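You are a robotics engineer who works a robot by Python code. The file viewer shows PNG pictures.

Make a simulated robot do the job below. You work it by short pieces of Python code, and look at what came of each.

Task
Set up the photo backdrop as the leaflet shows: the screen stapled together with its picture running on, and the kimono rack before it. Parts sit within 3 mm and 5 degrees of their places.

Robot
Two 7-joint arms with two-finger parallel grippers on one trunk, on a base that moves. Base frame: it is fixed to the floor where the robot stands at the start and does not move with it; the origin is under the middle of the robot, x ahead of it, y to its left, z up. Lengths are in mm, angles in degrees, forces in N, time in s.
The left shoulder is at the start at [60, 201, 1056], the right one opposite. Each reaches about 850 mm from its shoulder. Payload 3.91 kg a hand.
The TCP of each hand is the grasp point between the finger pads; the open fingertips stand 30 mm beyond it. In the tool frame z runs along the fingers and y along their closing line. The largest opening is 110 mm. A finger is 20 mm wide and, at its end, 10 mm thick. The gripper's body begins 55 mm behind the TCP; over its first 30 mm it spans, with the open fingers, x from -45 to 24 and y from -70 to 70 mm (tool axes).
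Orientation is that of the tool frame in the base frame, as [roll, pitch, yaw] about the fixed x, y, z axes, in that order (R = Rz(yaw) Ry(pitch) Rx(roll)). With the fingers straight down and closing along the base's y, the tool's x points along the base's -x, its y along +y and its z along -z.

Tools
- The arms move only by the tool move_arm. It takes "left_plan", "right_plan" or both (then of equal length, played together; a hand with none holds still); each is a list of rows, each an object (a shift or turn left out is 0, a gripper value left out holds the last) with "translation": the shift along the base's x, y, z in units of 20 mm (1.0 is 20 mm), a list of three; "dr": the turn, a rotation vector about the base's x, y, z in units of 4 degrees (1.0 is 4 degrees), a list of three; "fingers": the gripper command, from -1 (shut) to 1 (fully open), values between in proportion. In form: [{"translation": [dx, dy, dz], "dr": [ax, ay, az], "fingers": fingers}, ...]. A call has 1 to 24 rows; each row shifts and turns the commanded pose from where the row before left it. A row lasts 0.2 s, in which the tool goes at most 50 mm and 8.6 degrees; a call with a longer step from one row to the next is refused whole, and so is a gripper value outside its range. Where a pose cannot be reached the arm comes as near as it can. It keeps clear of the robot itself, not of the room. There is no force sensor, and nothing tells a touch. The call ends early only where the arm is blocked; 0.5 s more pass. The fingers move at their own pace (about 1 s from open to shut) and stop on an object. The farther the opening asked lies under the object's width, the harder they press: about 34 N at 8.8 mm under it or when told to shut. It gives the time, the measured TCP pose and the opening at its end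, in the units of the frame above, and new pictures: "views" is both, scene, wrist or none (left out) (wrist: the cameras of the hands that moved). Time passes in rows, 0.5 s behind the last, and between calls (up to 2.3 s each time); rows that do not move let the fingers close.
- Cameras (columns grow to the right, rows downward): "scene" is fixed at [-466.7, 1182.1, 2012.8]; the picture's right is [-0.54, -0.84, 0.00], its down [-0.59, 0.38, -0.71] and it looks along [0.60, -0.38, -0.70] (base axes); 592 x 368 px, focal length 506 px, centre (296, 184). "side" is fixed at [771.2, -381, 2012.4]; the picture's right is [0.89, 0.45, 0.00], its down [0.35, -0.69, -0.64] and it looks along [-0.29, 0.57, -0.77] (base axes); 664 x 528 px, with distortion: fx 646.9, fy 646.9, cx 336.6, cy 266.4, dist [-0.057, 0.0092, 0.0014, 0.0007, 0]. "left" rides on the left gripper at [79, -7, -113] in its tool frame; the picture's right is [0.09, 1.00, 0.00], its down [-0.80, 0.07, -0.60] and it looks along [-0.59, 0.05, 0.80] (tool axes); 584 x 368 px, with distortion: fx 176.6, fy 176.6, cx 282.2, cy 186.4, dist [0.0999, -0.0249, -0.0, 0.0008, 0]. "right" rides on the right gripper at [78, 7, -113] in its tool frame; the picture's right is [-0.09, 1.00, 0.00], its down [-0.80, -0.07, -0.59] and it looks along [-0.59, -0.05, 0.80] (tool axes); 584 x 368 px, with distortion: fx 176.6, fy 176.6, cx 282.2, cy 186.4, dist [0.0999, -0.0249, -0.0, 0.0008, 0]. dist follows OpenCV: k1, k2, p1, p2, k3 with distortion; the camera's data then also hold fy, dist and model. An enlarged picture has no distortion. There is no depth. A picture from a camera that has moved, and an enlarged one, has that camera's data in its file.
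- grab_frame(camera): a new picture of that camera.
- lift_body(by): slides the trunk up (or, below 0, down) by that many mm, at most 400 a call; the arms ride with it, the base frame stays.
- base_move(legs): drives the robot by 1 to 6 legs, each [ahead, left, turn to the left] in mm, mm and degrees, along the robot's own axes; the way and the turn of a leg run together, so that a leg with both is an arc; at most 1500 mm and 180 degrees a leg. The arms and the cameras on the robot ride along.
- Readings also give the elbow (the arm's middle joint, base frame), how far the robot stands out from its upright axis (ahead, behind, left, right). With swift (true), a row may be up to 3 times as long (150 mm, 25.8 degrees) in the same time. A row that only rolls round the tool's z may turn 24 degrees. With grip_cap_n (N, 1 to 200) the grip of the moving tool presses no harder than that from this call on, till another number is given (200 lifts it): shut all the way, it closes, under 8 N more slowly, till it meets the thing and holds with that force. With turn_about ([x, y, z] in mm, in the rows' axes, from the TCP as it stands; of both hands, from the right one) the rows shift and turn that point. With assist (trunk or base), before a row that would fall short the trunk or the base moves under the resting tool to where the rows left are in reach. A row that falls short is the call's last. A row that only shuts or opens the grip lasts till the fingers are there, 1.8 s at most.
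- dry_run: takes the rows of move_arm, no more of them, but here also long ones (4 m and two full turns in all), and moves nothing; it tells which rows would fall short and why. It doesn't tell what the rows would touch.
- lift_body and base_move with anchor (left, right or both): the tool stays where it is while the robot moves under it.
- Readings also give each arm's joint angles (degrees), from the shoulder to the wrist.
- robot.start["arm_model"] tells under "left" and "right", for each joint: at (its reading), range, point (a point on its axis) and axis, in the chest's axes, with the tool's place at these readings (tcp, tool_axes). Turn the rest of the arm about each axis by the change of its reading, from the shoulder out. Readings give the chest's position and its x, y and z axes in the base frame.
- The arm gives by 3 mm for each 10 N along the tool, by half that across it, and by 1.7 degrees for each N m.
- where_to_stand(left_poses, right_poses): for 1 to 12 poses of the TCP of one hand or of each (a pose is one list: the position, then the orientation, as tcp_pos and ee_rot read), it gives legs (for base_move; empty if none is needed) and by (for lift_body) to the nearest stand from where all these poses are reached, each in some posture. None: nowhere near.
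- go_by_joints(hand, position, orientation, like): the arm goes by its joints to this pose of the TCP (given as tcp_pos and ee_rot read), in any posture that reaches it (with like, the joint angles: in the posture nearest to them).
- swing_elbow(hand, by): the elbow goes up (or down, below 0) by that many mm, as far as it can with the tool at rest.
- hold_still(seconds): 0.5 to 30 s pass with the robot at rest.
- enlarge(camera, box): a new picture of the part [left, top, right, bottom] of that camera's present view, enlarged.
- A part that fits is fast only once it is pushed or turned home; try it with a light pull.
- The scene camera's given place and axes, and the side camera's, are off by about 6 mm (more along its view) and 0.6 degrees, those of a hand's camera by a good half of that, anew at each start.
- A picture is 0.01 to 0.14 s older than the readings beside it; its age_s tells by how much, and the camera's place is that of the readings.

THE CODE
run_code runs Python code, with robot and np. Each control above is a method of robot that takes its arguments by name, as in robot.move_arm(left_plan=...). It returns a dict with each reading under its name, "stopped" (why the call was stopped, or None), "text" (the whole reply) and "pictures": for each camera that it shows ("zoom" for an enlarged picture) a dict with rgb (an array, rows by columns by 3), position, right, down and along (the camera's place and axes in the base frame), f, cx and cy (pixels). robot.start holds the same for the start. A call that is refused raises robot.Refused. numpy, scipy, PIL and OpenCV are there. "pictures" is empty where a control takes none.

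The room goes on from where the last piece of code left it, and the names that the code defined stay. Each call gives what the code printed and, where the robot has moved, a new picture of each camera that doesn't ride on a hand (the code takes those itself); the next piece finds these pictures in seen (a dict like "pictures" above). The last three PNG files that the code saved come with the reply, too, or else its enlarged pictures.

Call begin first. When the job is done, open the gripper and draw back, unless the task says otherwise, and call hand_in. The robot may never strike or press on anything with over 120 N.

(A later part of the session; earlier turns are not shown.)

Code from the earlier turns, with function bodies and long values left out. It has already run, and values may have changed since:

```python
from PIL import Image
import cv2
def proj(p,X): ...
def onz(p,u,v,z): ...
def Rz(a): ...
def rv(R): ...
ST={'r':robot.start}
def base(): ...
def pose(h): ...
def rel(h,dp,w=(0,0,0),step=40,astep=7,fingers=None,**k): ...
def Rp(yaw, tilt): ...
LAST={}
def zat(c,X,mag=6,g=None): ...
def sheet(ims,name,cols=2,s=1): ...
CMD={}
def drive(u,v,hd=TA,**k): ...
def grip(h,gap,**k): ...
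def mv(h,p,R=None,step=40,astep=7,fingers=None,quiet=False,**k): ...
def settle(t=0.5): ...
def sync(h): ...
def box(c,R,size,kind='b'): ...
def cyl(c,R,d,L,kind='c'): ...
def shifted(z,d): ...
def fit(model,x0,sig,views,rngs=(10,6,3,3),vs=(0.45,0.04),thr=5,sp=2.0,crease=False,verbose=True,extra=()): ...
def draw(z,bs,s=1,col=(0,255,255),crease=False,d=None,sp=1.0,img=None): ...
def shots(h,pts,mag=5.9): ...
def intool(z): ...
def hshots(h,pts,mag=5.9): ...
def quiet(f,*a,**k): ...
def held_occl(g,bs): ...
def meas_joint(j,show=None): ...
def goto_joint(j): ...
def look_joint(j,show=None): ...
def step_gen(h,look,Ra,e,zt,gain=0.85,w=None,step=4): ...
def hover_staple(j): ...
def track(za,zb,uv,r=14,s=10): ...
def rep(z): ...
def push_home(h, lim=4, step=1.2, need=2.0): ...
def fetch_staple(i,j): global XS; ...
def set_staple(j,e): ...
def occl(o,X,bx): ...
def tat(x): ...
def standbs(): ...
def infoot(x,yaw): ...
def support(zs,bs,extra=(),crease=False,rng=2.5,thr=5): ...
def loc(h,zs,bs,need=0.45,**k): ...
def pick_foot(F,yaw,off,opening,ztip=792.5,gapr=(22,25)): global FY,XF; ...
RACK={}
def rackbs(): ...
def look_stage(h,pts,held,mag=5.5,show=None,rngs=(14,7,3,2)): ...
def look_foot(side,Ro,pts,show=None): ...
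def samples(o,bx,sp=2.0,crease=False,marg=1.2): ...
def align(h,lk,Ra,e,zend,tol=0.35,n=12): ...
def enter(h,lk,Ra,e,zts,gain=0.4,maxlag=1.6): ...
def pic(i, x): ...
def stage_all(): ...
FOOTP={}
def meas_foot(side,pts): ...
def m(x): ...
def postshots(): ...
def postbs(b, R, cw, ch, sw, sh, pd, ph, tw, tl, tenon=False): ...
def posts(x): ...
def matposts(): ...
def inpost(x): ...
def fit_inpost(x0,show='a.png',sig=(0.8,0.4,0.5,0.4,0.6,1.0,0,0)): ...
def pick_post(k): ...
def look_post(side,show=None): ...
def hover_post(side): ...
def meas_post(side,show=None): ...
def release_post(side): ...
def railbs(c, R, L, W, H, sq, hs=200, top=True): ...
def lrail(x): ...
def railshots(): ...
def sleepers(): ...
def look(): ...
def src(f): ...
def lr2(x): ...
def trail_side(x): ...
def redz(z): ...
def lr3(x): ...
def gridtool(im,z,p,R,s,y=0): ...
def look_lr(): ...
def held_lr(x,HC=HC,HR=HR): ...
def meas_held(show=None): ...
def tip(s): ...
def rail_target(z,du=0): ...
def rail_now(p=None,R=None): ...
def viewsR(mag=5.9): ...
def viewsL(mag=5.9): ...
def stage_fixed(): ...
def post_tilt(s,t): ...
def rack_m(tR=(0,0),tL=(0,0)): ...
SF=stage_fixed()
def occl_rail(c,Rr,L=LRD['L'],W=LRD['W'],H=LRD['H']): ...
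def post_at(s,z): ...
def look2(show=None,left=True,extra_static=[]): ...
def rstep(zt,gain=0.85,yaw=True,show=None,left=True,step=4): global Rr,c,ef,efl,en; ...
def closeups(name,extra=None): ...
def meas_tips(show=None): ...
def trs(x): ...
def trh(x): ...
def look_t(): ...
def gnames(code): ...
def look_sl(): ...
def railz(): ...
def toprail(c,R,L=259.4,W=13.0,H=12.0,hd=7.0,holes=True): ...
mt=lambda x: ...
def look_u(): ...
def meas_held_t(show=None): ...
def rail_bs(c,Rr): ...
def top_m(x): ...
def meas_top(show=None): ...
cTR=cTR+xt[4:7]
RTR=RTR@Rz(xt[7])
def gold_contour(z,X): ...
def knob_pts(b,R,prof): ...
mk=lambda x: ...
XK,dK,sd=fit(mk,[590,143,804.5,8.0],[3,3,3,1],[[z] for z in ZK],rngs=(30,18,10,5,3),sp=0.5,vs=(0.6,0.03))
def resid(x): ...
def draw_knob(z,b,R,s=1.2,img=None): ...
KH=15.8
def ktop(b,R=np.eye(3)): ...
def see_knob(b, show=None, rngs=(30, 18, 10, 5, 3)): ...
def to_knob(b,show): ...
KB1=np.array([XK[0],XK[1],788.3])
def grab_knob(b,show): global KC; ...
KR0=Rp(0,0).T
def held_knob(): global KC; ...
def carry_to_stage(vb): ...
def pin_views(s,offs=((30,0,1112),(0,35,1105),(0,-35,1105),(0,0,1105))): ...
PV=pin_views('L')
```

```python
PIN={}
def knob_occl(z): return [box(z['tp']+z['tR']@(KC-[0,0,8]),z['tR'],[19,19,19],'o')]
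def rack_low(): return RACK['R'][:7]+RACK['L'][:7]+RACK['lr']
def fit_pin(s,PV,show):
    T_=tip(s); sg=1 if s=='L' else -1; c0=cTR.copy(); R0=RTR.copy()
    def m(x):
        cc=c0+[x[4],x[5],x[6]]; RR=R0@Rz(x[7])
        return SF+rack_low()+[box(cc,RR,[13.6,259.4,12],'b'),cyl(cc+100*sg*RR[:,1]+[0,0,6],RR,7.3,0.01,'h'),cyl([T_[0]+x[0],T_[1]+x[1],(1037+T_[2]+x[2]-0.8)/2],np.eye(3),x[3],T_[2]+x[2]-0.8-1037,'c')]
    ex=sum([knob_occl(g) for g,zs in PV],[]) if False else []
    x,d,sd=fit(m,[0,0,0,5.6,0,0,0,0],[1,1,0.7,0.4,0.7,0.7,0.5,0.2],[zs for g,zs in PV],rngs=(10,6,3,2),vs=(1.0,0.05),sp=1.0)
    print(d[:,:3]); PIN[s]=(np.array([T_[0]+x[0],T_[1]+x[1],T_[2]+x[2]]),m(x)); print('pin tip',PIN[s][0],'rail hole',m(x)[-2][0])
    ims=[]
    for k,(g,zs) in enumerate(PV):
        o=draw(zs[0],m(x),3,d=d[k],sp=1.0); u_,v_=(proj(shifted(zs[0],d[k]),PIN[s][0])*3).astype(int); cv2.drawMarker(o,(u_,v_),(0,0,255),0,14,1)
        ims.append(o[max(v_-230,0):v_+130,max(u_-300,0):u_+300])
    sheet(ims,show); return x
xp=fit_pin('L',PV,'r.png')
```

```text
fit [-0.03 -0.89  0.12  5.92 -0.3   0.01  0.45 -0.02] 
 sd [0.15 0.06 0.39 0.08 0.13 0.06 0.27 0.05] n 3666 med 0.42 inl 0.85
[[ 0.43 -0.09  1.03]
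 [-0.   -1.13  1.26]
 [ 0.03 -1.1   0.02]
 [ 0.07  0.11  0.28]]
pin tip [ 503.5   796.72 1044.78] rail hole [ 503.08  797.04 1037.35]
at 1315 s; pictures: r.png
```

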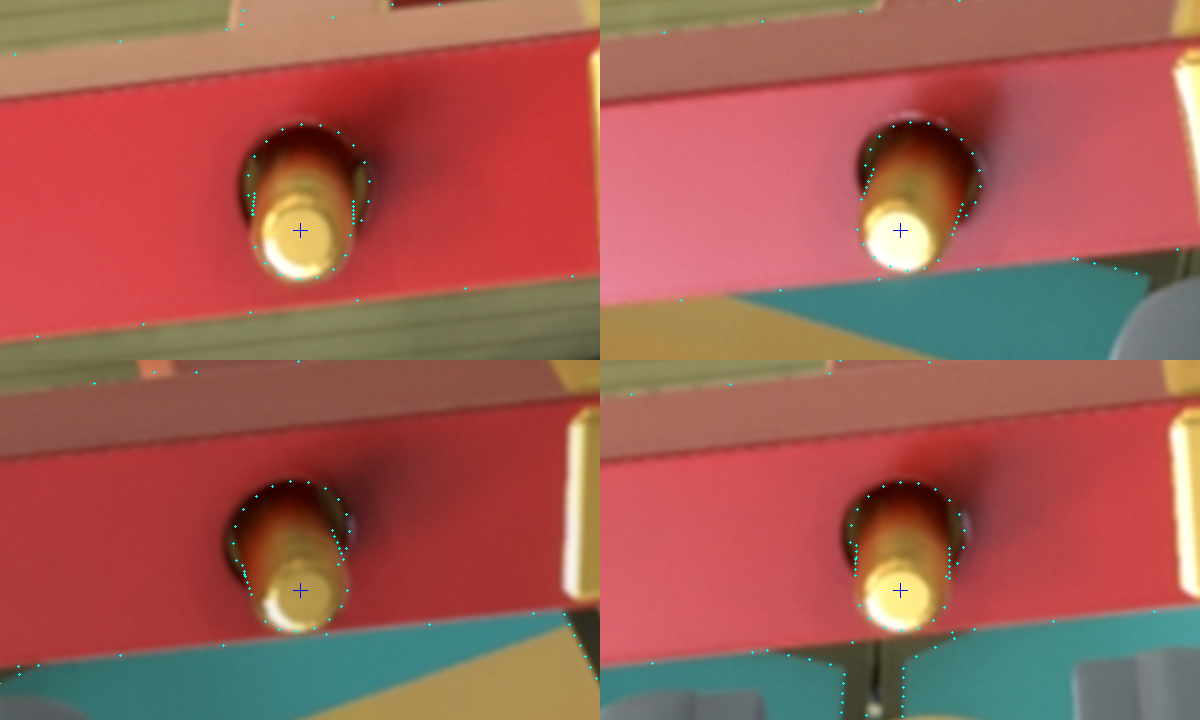

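```python
PT={'L':np.array([503.7,796.7,1045.1])}
def look_k(s,show=None):
    settle(); T_=PT[s]; sg=1 if s=='L' else -1
    g,zs=shots('right',[T_+[0,8*sg,-6],T_+[0,-45*sg,-8],FOOTP[s][0]],5.9)
    p,R=quiet(loc,'right',zs,PIN[s][1],rngs=(10,5,3,2),vs=(1.0,0.05),extra=knob_occl(g),setc=False,sp=1.3)
    kb=p+R@KC; e=kb-T_; print('e',e,'tilt',rv(R@Rp(0,0).T),LAST['sup'],'read z %.1f'%pose('right')[0][2])
    if show:
        o=draw(zs[0],PIN[s][1],2,sp=1.3); o=draw_knob(zs[0],kb,R@KR0,2,img=o); Image.fromarray(o).save(show)
    return e
def kstep(s,e,zt,gain=0.45,show=None,step=3):
    rel('right',[-gain*e[0],-gain*e[1],zt-e[2]],step=step); return look_k(s,show)
held_knob()
e=look_k('L')
e=kstep('L',e,16,0.8); e=kstep('L',e,10); e=kstep('L',e,5.5); e=kstep('L',e,2.2,show='r.png')
```

```text
held shift [-0.04  0.01] (1.0, 20) 14.9
e [ 1.02  2.08 28.85] tilt [ 0.19 -0.19 -0.07] (0.91, 793) read z 1106.0
e [-0.19  0.25 16.26] tilt [ 0.19 -0.16 -0.08] (0.9, 661) read z 1092.1
e [ 0.09 -0.13 10.3 ] tilt [ 0.2  -0.17 -0.07] (0.89, 620) read z 1086.5
e [ 0.05 -0.56  4.98] tilt [ 0.18 -0.13 -0.06] (0.88, 581) read z 1081.7
e [-0.39  0.35  2.49] tilt [ 0.17 -0.15 -0.08] (0.9, 585) read z 1079.0
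at 1320 s; pictures: scene, side, r.png
```

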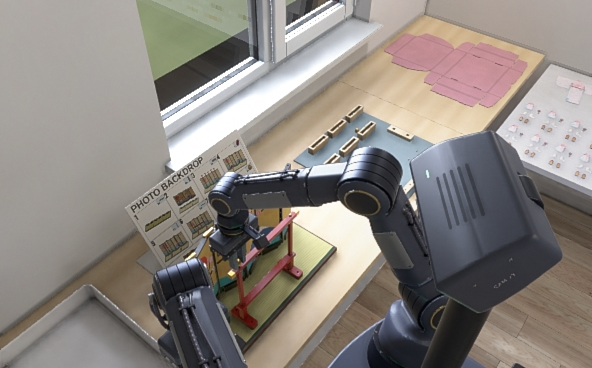

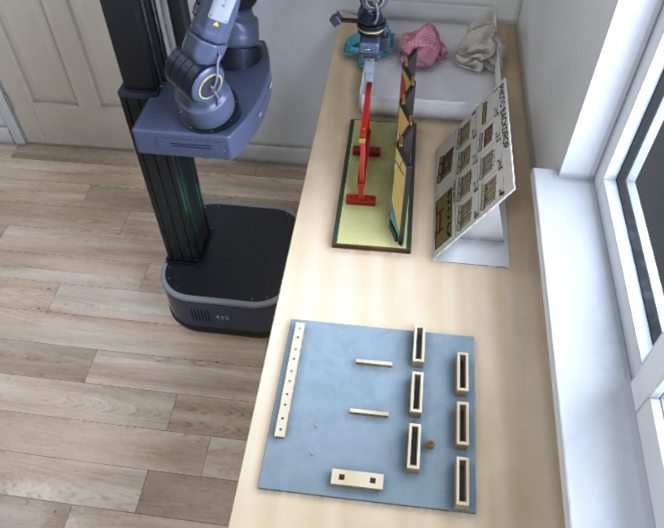

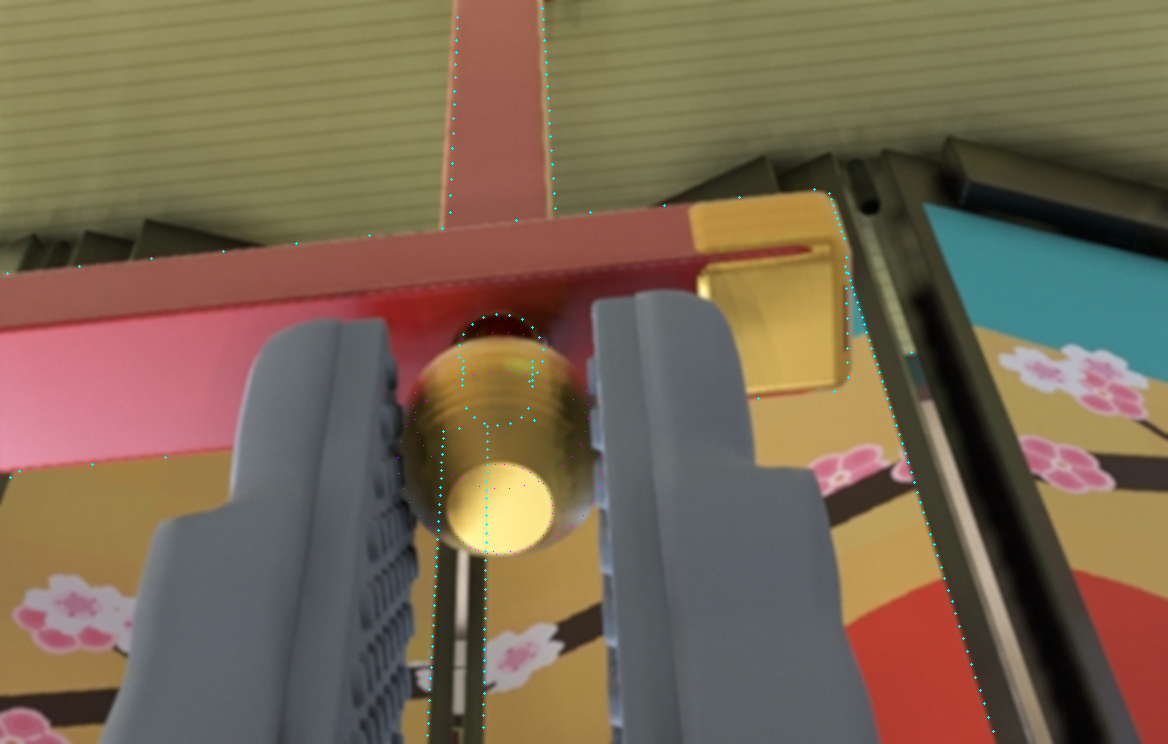

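```python
KC0=KC.copy()
for zt in(0.4,-1.6,-3.6,-5.6):
    e=kstep('L',e,zt,gain=0.25,step=1.2,show='r.png'); held_knob(); slip=KC-KC0; KC=KC0.copy()
    if e[2]>zt+1.1 or np.abs(slip).max()>0.5: print('held up',slip); break
```

```text
e [-0.03  0.34  0.66] tilt [ 0.19 -0.15 -0.06] (0.89, 574) read z 1077.2
held shift [ 0. -0.] (1.0, 20) 14.9
e [ 0.13  0.38 -1.93] tilt [ 0.18 -0.19 -0.03] (0.87, 545) read z 1074.9
held shift [-0.  0.] (1.0, 20) 14.9
e [ 0.08 -0.16 -3.25] tilt [ 0.18 -0.13 -0.04] (0.88, 561) read z 1072.7
held shift [ 0. -0.] (1.0, 20) 14.9
e [ 0.16 -0.19 -5.17] tilt [ 0.21 -0.18 -0.01] (0.87, 536) read z 1070.8
held shift [-0.  0.] (1.0, 20) 14.9
at 1325 s; pictures: scene, side, r.png
```

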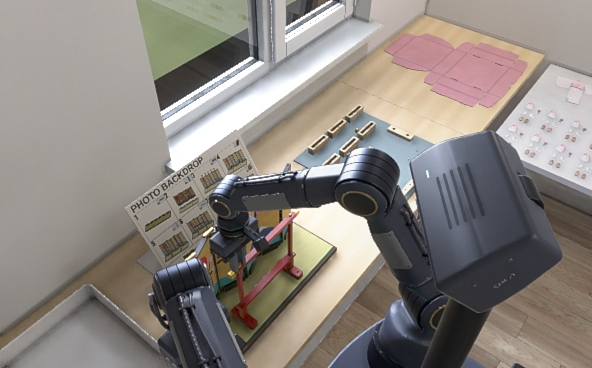

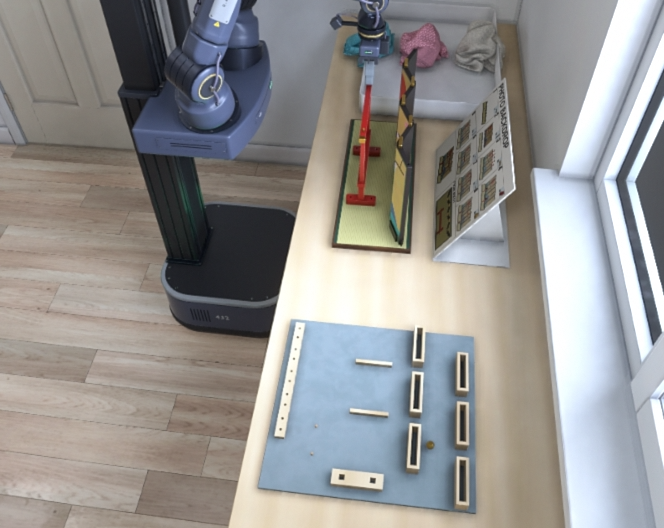

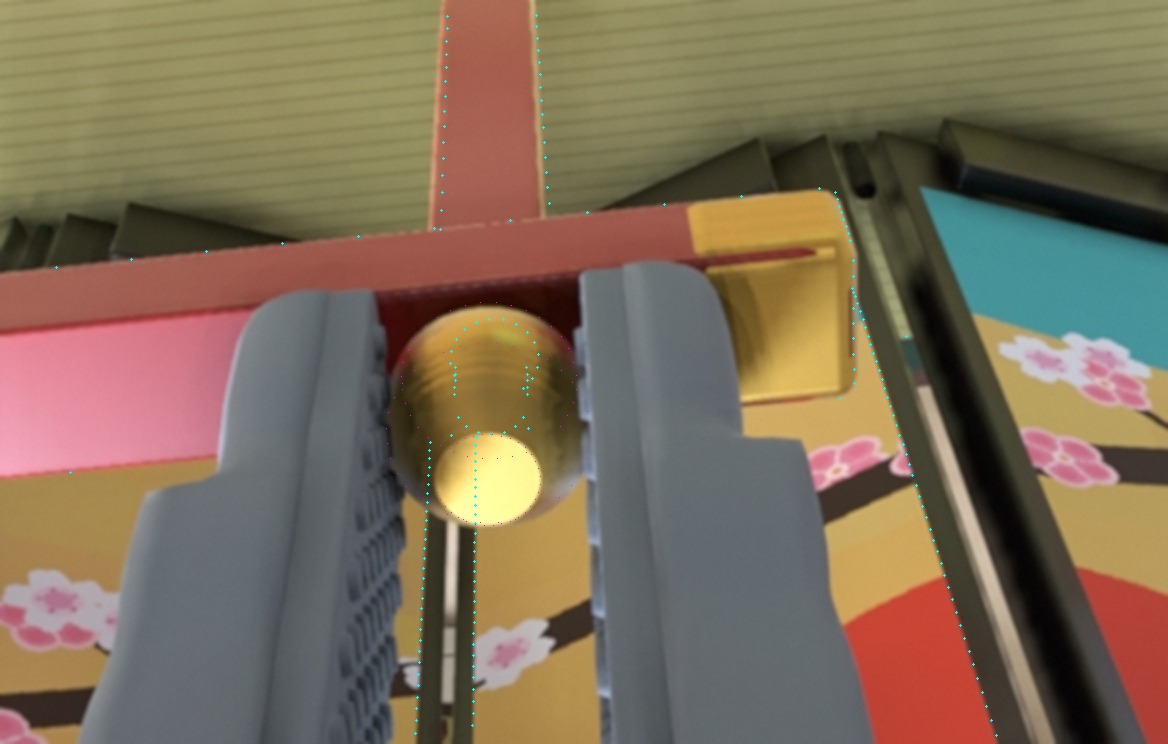

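```python
def knob_home(s,e):
    global KC
    over=0
    for k in range(6):
        z0=e[2]; rel('right',[0,0,-1.3],step=1.3); e=look_k(s,'r.png'); held_knob(); slip=KC-KC0; KC=KC0.copy()
        over+=1.3-(z0-e[2]); print('   over %.1f'%over,'slip',slip)
        if over>1.8 or np.abs(slip).max()>0.5: break
    return e,over
e,over=knob_home('L',e)
```

```text
e [ 0.39  0.01 -6.88] tilt [ 0.19 -0.18 -0.02] (0.87, 539) read z 1068.8
held shift [-0.  0.] (1.0, 20) 14.9
   over -0.4 slip [-0.  0.  0.]
e [ 0.17 -0.36 -8.02] tilt [ 0.17 -0.18 -0.04] (0.87, 546) read z 1067.4
held shift [0. 0.] (1.0, 20) 14.9
   over -0.2 slip [0. 0. 0.]
e [ 0.04  0.39 -7.4 ] tilt [ 0.11 -0.13 -0.07] (0.9, 541) read z 1068.3
held shift [-0.    0.03] (1.0, 20) 14.9
   over 1.7 slip [-0.    0.03  0.  ]
e [ 0.2   0.27 -7.78] tilt [ 0.16 -0.14 -0.09] (0.91, 546) read z 1068.2
held shift [-0.02  0.06] (1.0, 20) 14.9
   over 2.6 slip [-0.02  0.06  0.  ]
at 1329 s; pictures: scene, side, r.png
```

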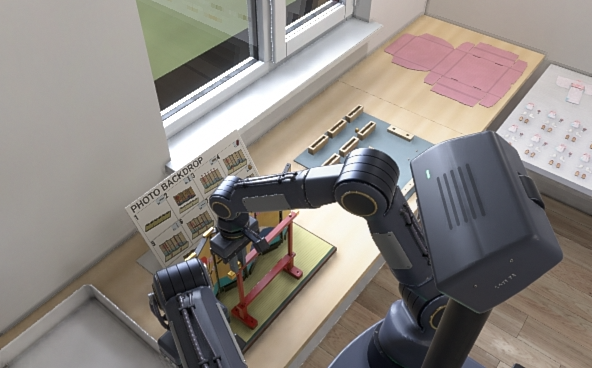

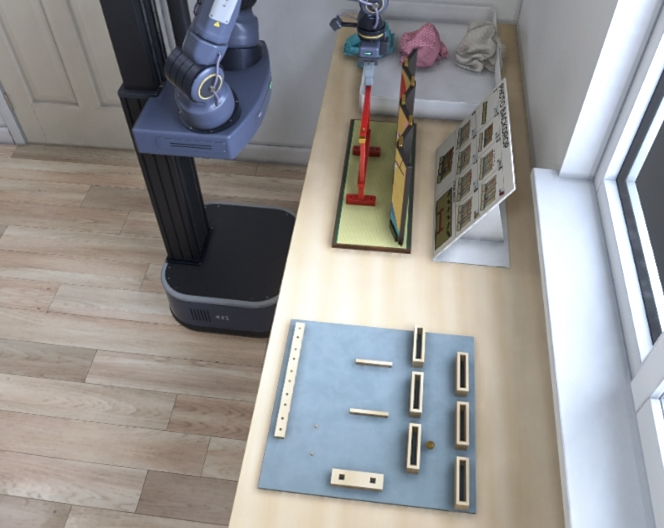

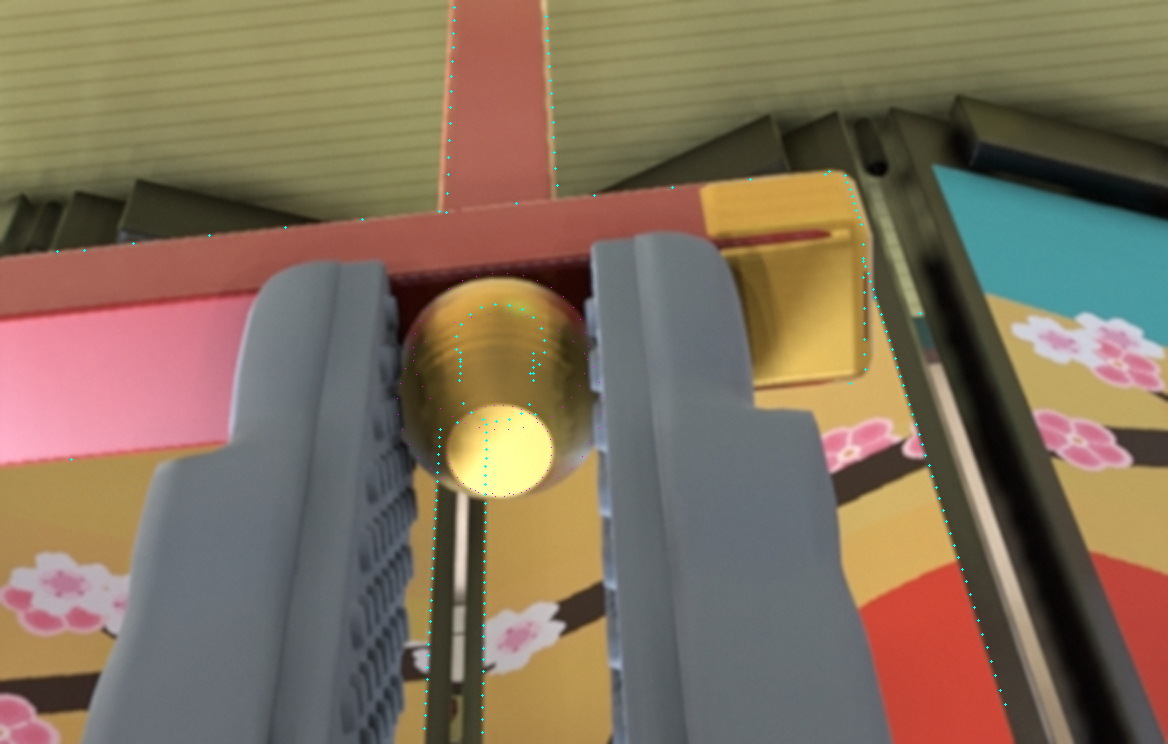

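```python
def knob_release(s,over,show):
    rel('right',[0,0,over-0.6],step=1.3); print(grip('right',30)); settle()
    sync('right'); p,R=CMD['right']; mv('right',p+[0,0,40],R,step=5); settle()
    z1=zat('right',PT[s],7)
    mv('right',[470,p[1]+(-70 if s=='L' else 70),1100],Rp(0,0),step=15); settle(); z2=zat('right',PT[s],7)
    sheet([z1,z2,zat('scene',PT[s],10),zat('side',PT[s],10)],show,s=1.1)
knob_release('L',over,'r.png')
```

```text
29.9
right at [ 504.17  796.92 1107.8 ] err [0.59 0.28 0.73] [-0.03 -0.11 -0.02] q [-52.  40. -40.  88.   6.  66.  15.]
right at [ 468.37  725.46 1101.2 ] err [-1.63 -1.19  1.2 ] [-0.1  0.2  0. ] q [-53.  30. -45. 100.   2.  62.  10.]
at 1336 s; pictures: scene, side, r.png
```

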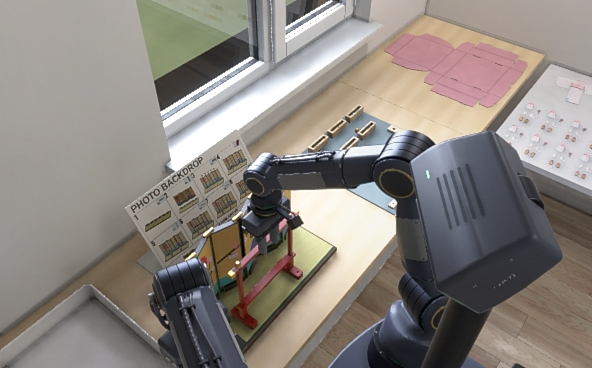

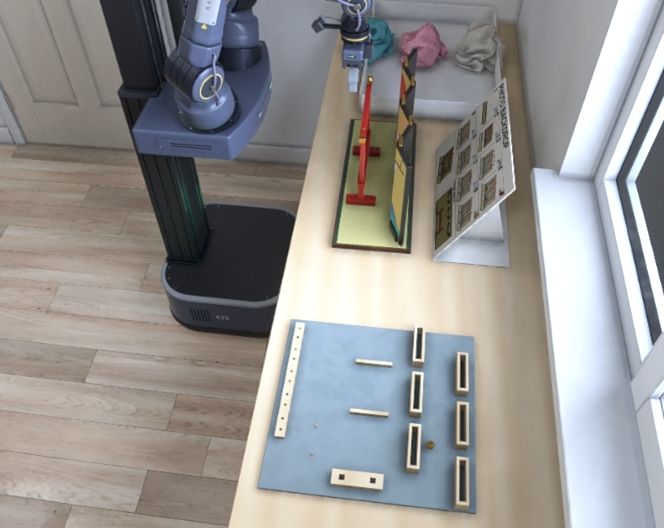

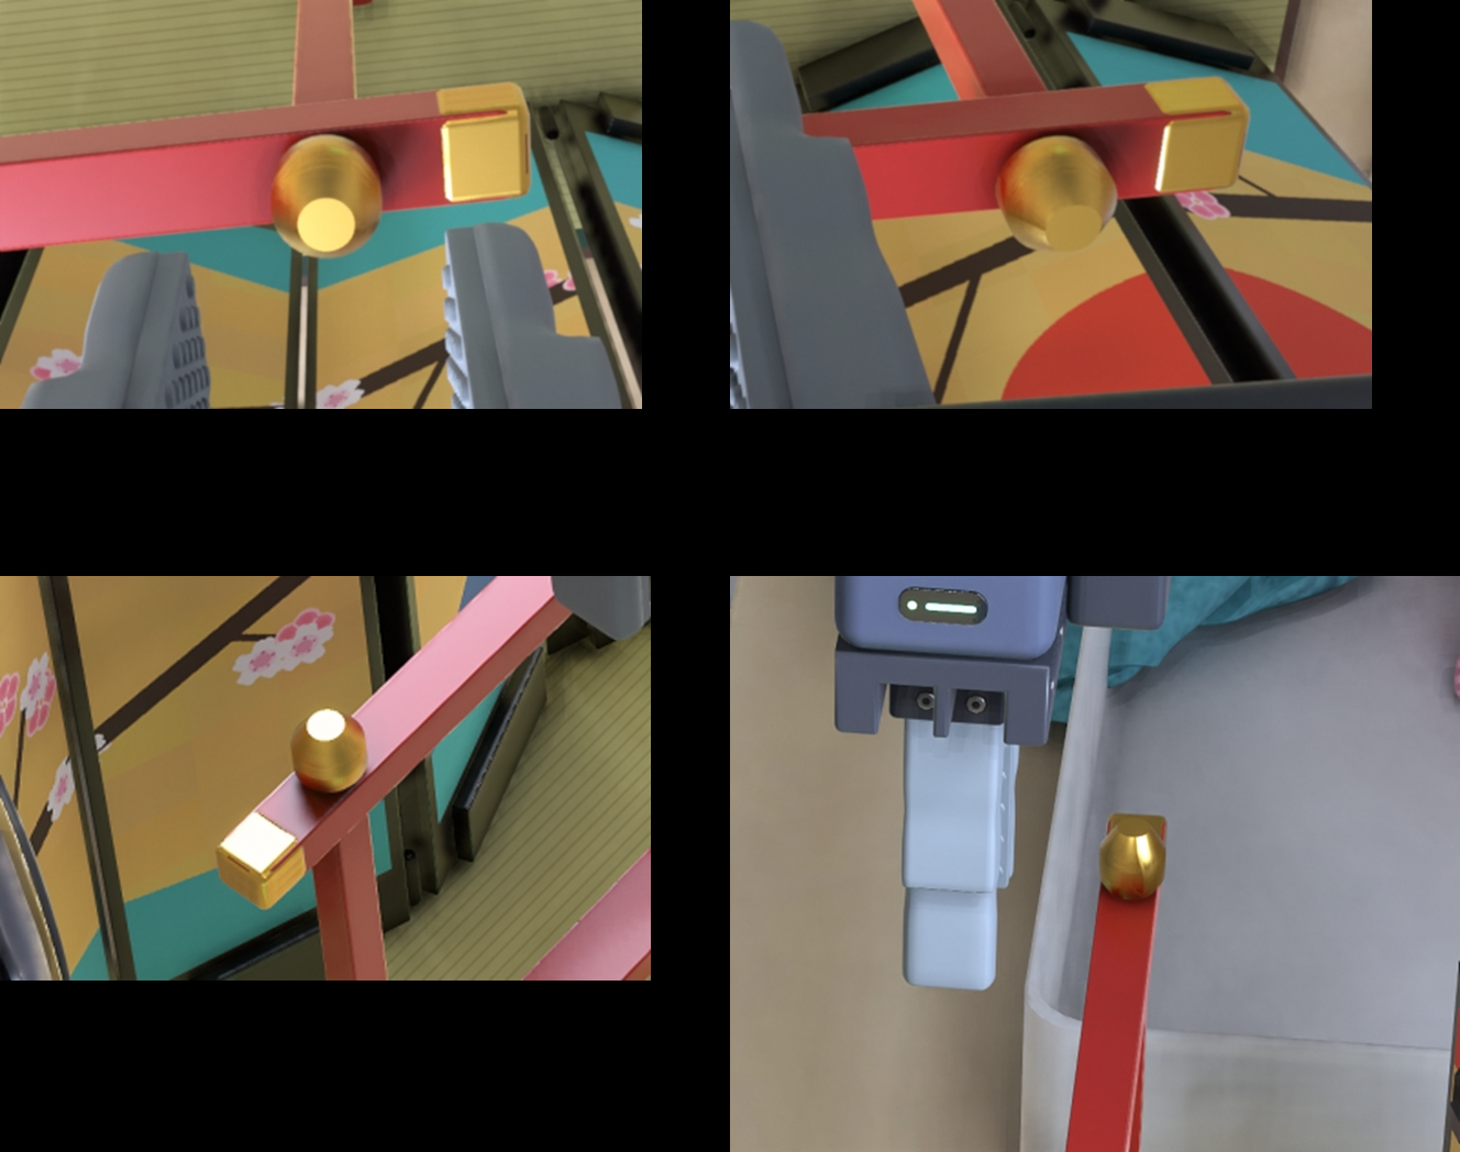

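```python
mv('right',[440,700,1170],Rp(0,0),step=25)
drive(90,140); sync('right'); sync('left')
mv('right',[620,-30,980],Rp(0,0),step=30); grip('right',60,grip_cap_n=200)
K2=np.array([708,-61,796.]); VK2=[]
for P in [(720,-61,875),(735,-10,875),(715,-115,875)]:
    mv('right',P,Rp(0,0),step=25,quiet=True); settle(1.0)
    g,zs=shots('right',[K2],7); VK2.append(zs[0])
XK2,dK2,sd=fit(mk,[708,-61,804.1,8.0],[4,4,0.5,0.05],[[z] for z in VK2],rngs=(30,18,10,5,3),sp=0.5,vs=(0.6,0.03)); print(dK2[:,:3])
sheet([draw(z,standbs(),1.2,d=dK2[k],img=draw_knob(shifted(z,dK2[k]),np.array([XK2[0],XK2[1],788.3]),np.eye(3))) for k,z in enumerate(VK2)],'r.png')
```

```text
right at [ 439.32  698.57 1170.6 ] err [-0.68 -1.43  0.6 ] [-0.1  0.1  0. ] q [-60.  19. -49.  98.  -6.  73.  14.]
base (array([ 90.88, 142.09]), 19.8)
right at [620.22 -29.19 980.3 ] err [0.22 0.81 0.3 ] [0.3 0.3 0.2] q [-29.  51. -38.  85.  10.  52.  -4.]
fit [708.87 -60.44 803.64   8.  ] 
 sd [0.47 0.38 0.48 0.05] n 22 med 1.63 inl 0.36
[[-0.27  0.21 -0.09]
 [ 0.21 -1.36  0.45]
 [ 0.04  1.14  0.31]]
at 1352 s; pictures: scene, side, r.png
```

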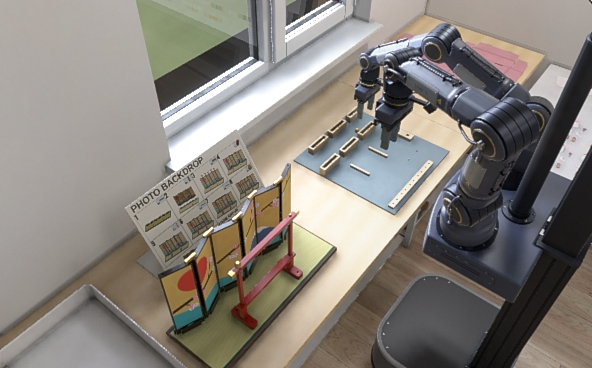

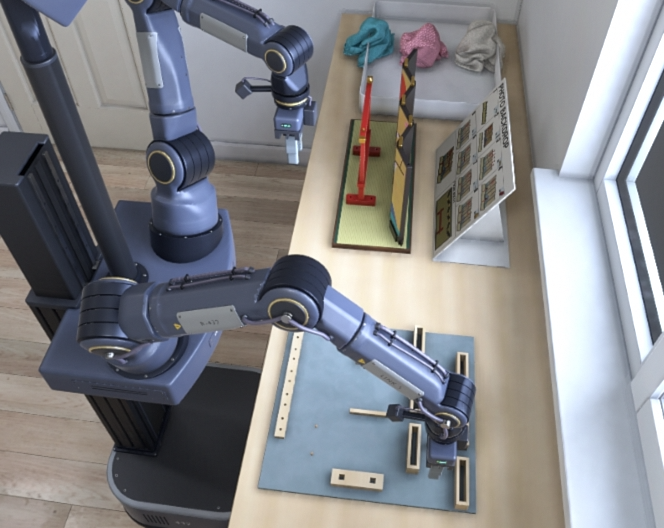

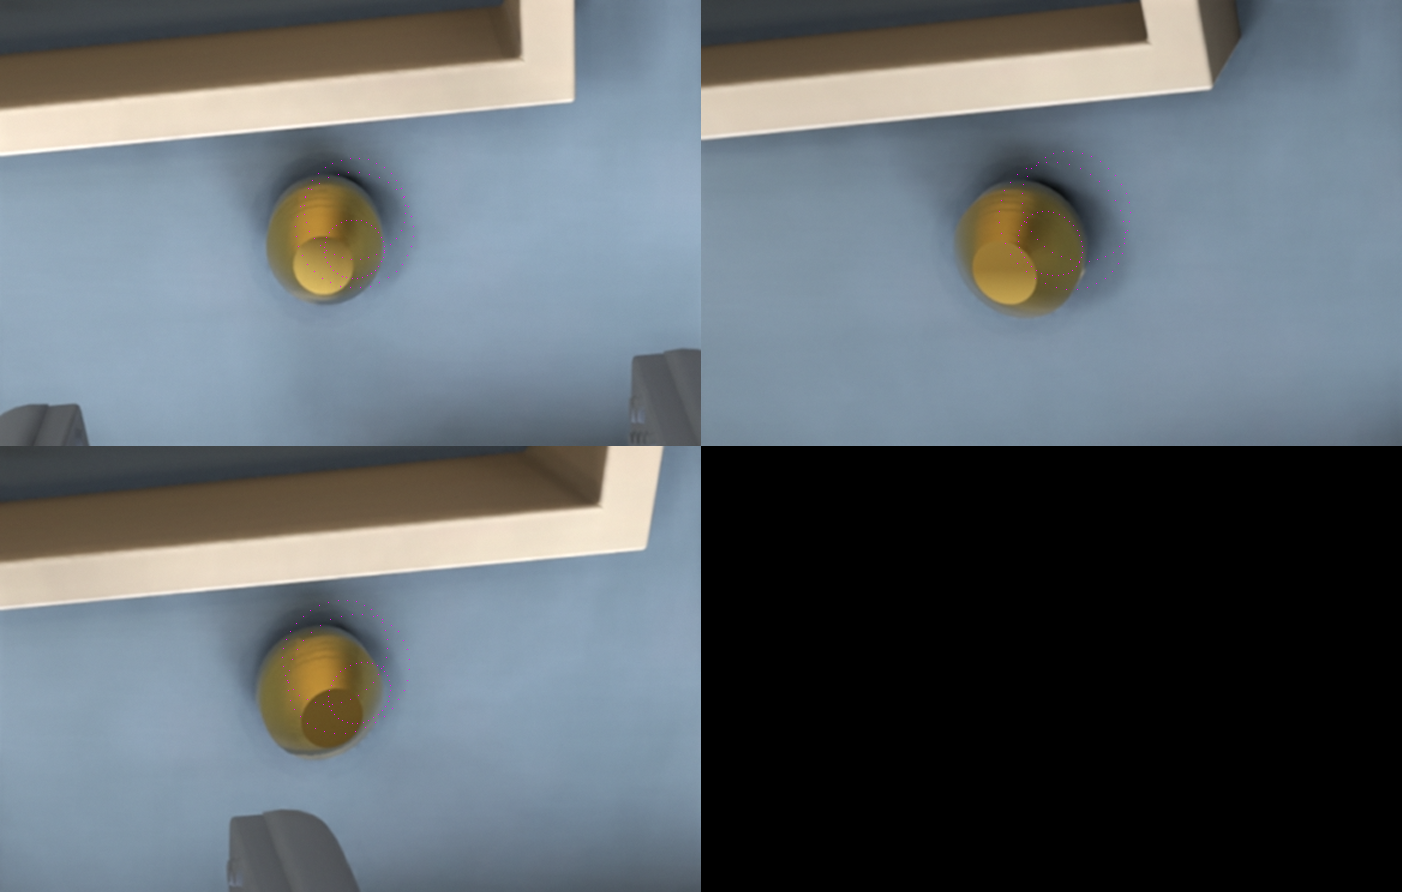

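```python
E0=[onz(z,u_/1.2,v_/1.2,804.1) for z,(u_,v_) in zip(VK2,[(323,265),(303,273),(332,272)])]; print(E0)
E0=np.mean(E0,0)
XK2,dK2,sd=fit(mk,[E0[0],E0[1],804.1,8.0],[4,4,0.5,0.05],[[z] for z in VK2],rngs=(12,8,5,3),sp=0.5,vs=(0.6,0.03)); print(dK2[:,:3])
print('stand edge',onz(VK2[0],250,107,814),onz(VK2[0],478,84,814))
sheet([draw_knob(shifted(z,dK2[k]),np.array([XK2[0],XK2[1],788.3]),np.eye(3)) for k,z in enumerate(VK2)],'r.png')
```

```text
[array([710.98, -64.97, 804.1 ]), array([711.62, -65.63, 804.1 ]), array([711.75, -65.01, 804.1 ])]
fit [711.4  -65.22 804.16   8.  ] 
 sd [0.41 0.36 0.47 0.04] n 54 med 0.09 inl 1.00
[[ 0.35 -0.19  0.14]
 [-0.09  0.3  -0.14]
 [-0.27 -0.11 -0.09]]
stand edge [690.22 -65.21 814.  ] [689.97 -32.38 814.  ]
at 1352 s; pictures: r.png
```

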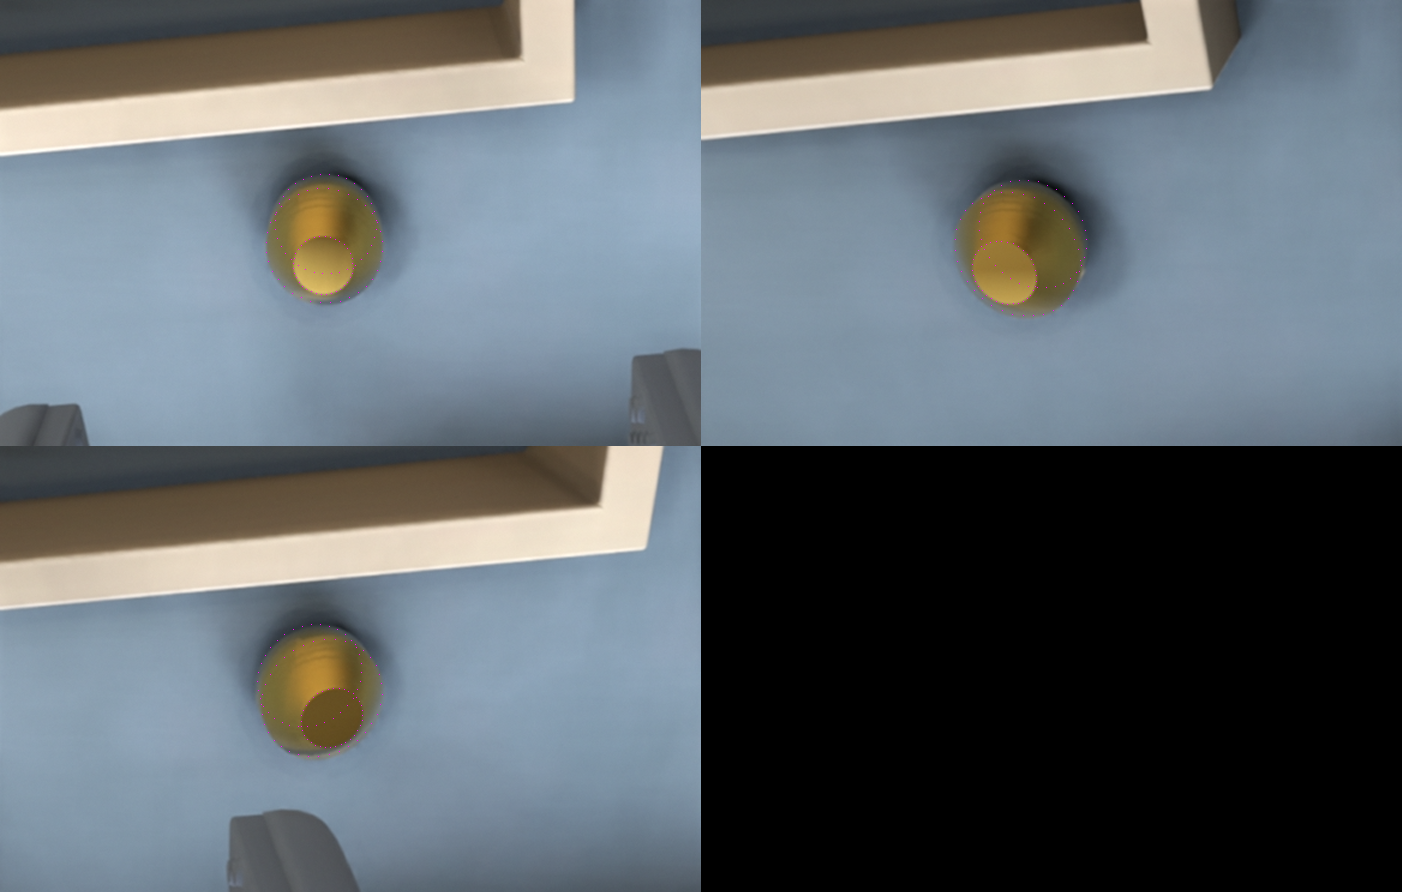

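```python
KB2=np.array([XK2[0],XK2[1],788.3])
r_,z=to_knob(KB2,'r.png')
```

```text
right at [711.89 -64.15 856.3 ] err [0.49 1.07 0.8 ] [0.2 0.4 0.1] q [-11.  73. -32.  57.  13.  54.  -7.]
knob [711.73 -65.19 788.3 ] from tcp [ -0.72  -0.26 -68.55] sup 1.00/20
knob [710.59 -65.13 788.3 ] from tcp [ -0.16   0.55 -48.58] sup 1.00/20
knob [711.56 -65.16 788.3 ] from tcp [  0.99   0.07 -39.67] sup 1.00/20
knob [711.22 -65.28 788.3 ] from tcp [  0.32  -0.28 -31.76] sup 1.00/20
at 1359 s; pictures: scene, side, r.png
```

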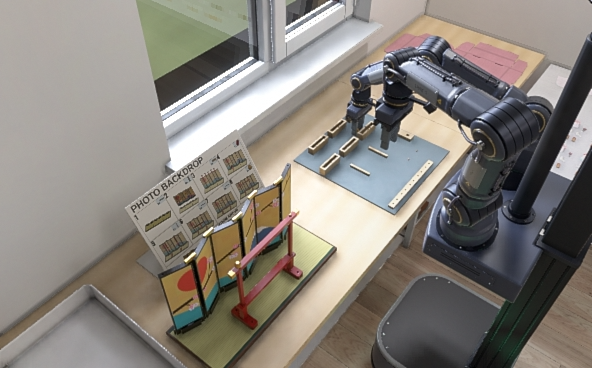

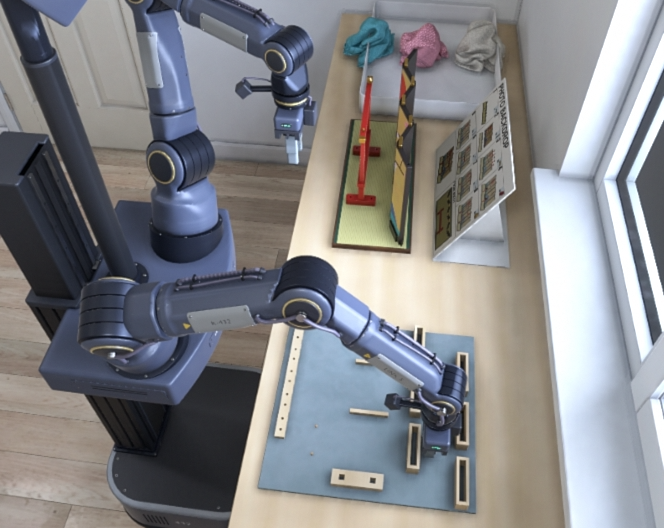

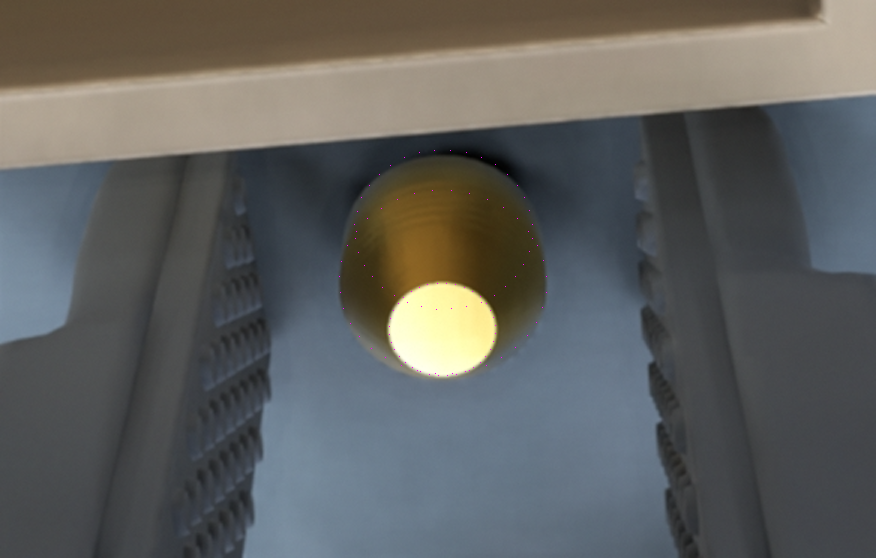

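```python
grab_knob(KB2,'r.png')
```

```text
15.0
15.0
knob [710.13 -64.52 788.3 ] from tcp [  0.14   0.18 -30.72] sup 1.00/20
in tool [-0.19  0.02 30.72]
held shift [0.06 0.12] (1.0, 20) 15.0
at 1364 s; pictures: scene, side, r.png
```

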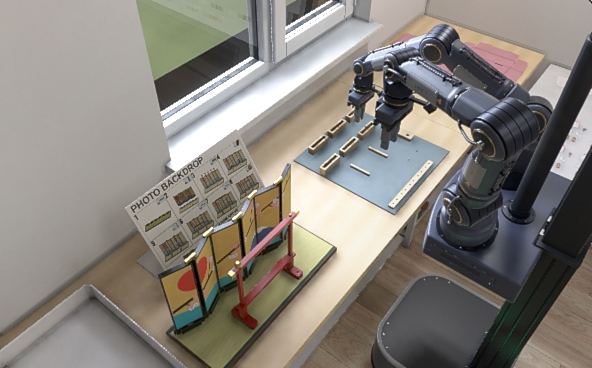

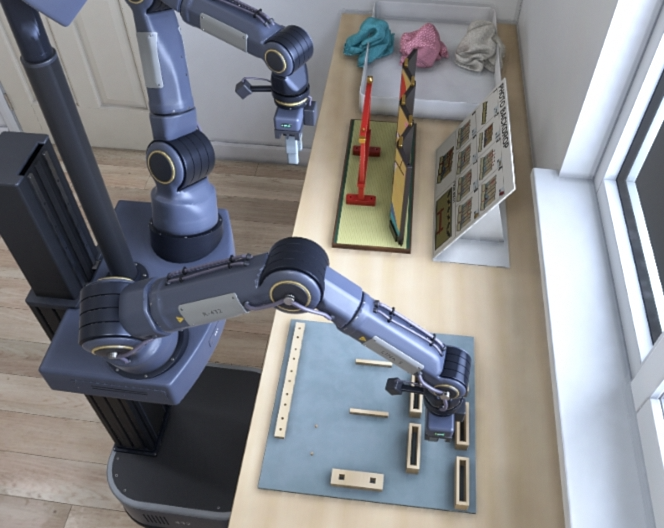

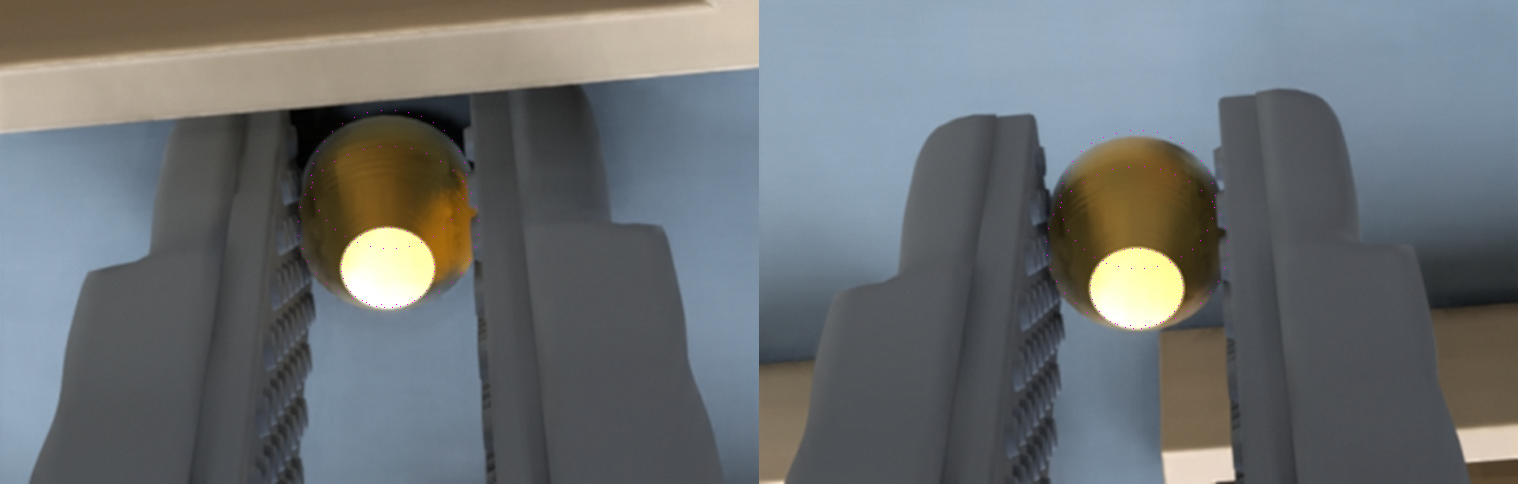

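```python
KC=KC+np.array([-0.61,-0.05,1])*(31.3-KC[2]); held_knob(); print(KC)
carry_to_stage(720)
PV=pin_views('R')
xp=fit_pin('R',PV,'r.png')
```

```text
held shift [ 0.01 -0.01] (1.0, 20) 15.0
[-0.47  0.1  31.3 ]
right at [ 530.86   12.7  1000.6 ] err [-0.02  0.61  0.6 ] [-0.4 -0.2 -0. ] q [-44.  41. -41. 105.   8.  45.   4.]
right at [ 491.71    1.62 1150.  ] err [ 0.83 -0.46 -0.  ] [-0.2 -0.3  0.1] q [-61.  22. -50. 101.  -4.  69.  13.]
base (array([ 21.25, 718.88]), 19.5)
fit [-0.35 -0.05  0.87  5.91 -0.22 -0.82 -0.34 -0.03] 
 sd [0.11 0.05 0.31 0.07 0.13 0.07 0.29 0.05] n 3923 med 0.55 inl 0.82
[[ 0.19 -0.83  0.19]
 [ 0.21 -1.55  1.18]
 [ 0.34  0.06 -0.46]
 [ 0.47 -0.89 -0.27]]
pin tip [ 505.73  597.06 1045.59] rail hole [ 506.24  596.23 1036.56]
at 1381 s; pictures: scene, side, r.png
```

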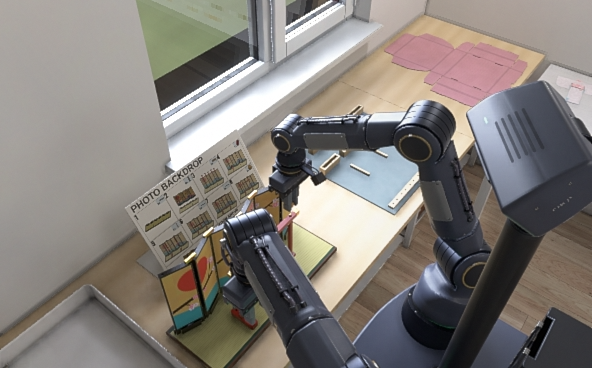

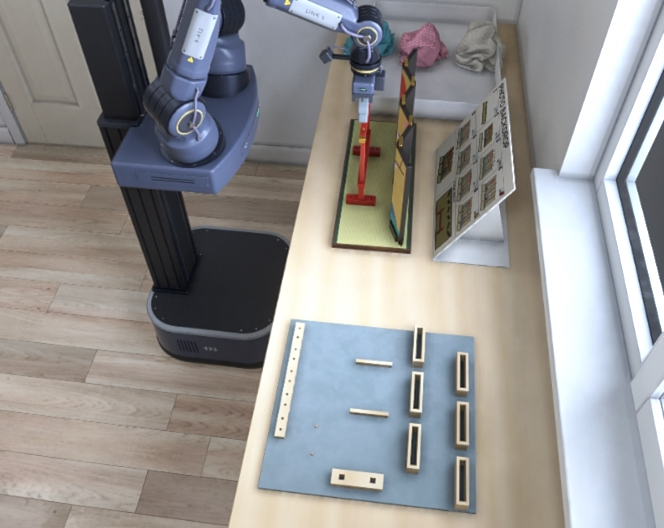

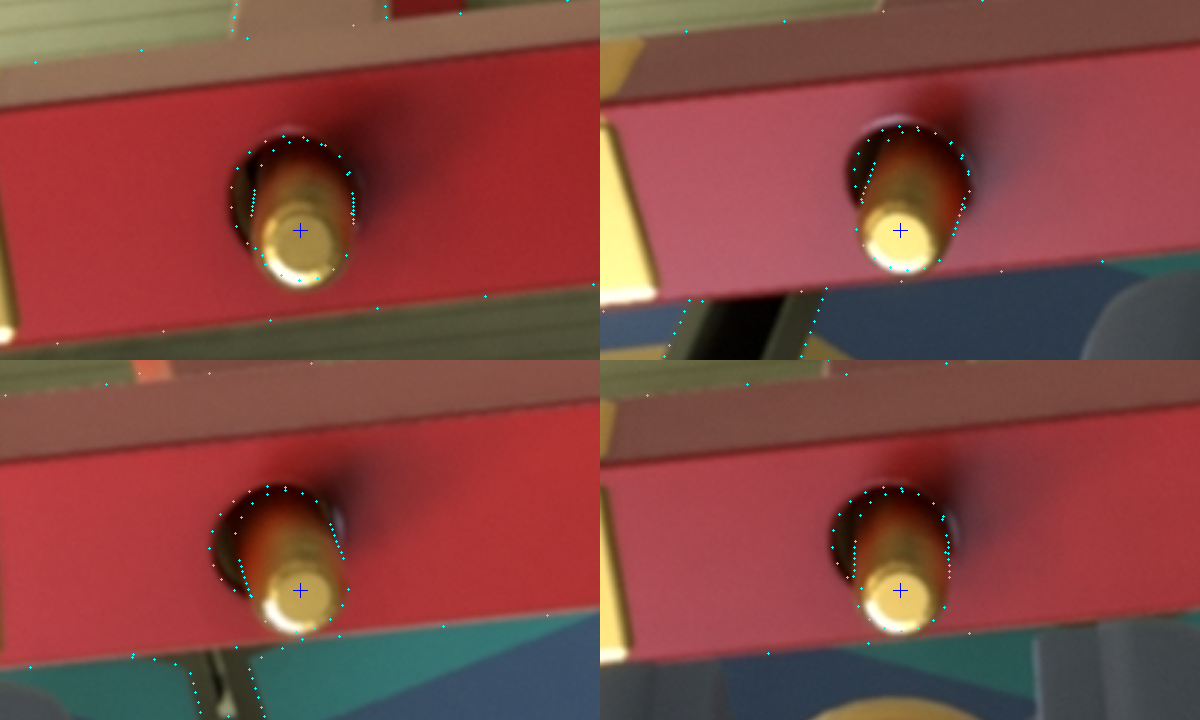

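```python
PT['R']=np.array([506.5,597.06,1044.8])
bsR=list(PIN['R'][1]); bsR[-1]=cyl([506.5,597.06,1040.5],np.eye(3),5.9,7.0,'c'); PIN['R']=(PT['R'],bsR)
held_knob()
e=look_k('R')
e=kstep('R',e,16,0.7); e=kstep('R',e,10); e=kstep('R',e,5.5,0.35); e=kstep('R',e,2.2,0.35,show='r.png')
```

```text
held shift [ 0.01 -0.01] (1.0, 20) 15.0
e [-0.21 -0.13 28.09] tilt [0.11 0.18 0.  ] (0.9, 750) read z 1104.6
e [ 0.17  0.61 16.28] tilt [0.1  0.22 0.02] (0.9, 643) read z 1092.2
e [ 0.01 -0.22 10.3 ] tilt [0.11 0.17 0.01] (0.89, 601) read z 1086.2
e [0.12 0.39 5.56] tilt [0.12 0.2  0.01] (0.9, 543) read z 1081.1
e [-0.03 -0.33  1.88] tilt [ 0.09  0.23 -0.  ] (0.89, 501) read z 1077.9
at 1388 s; pictures: scene, side, r.png
```

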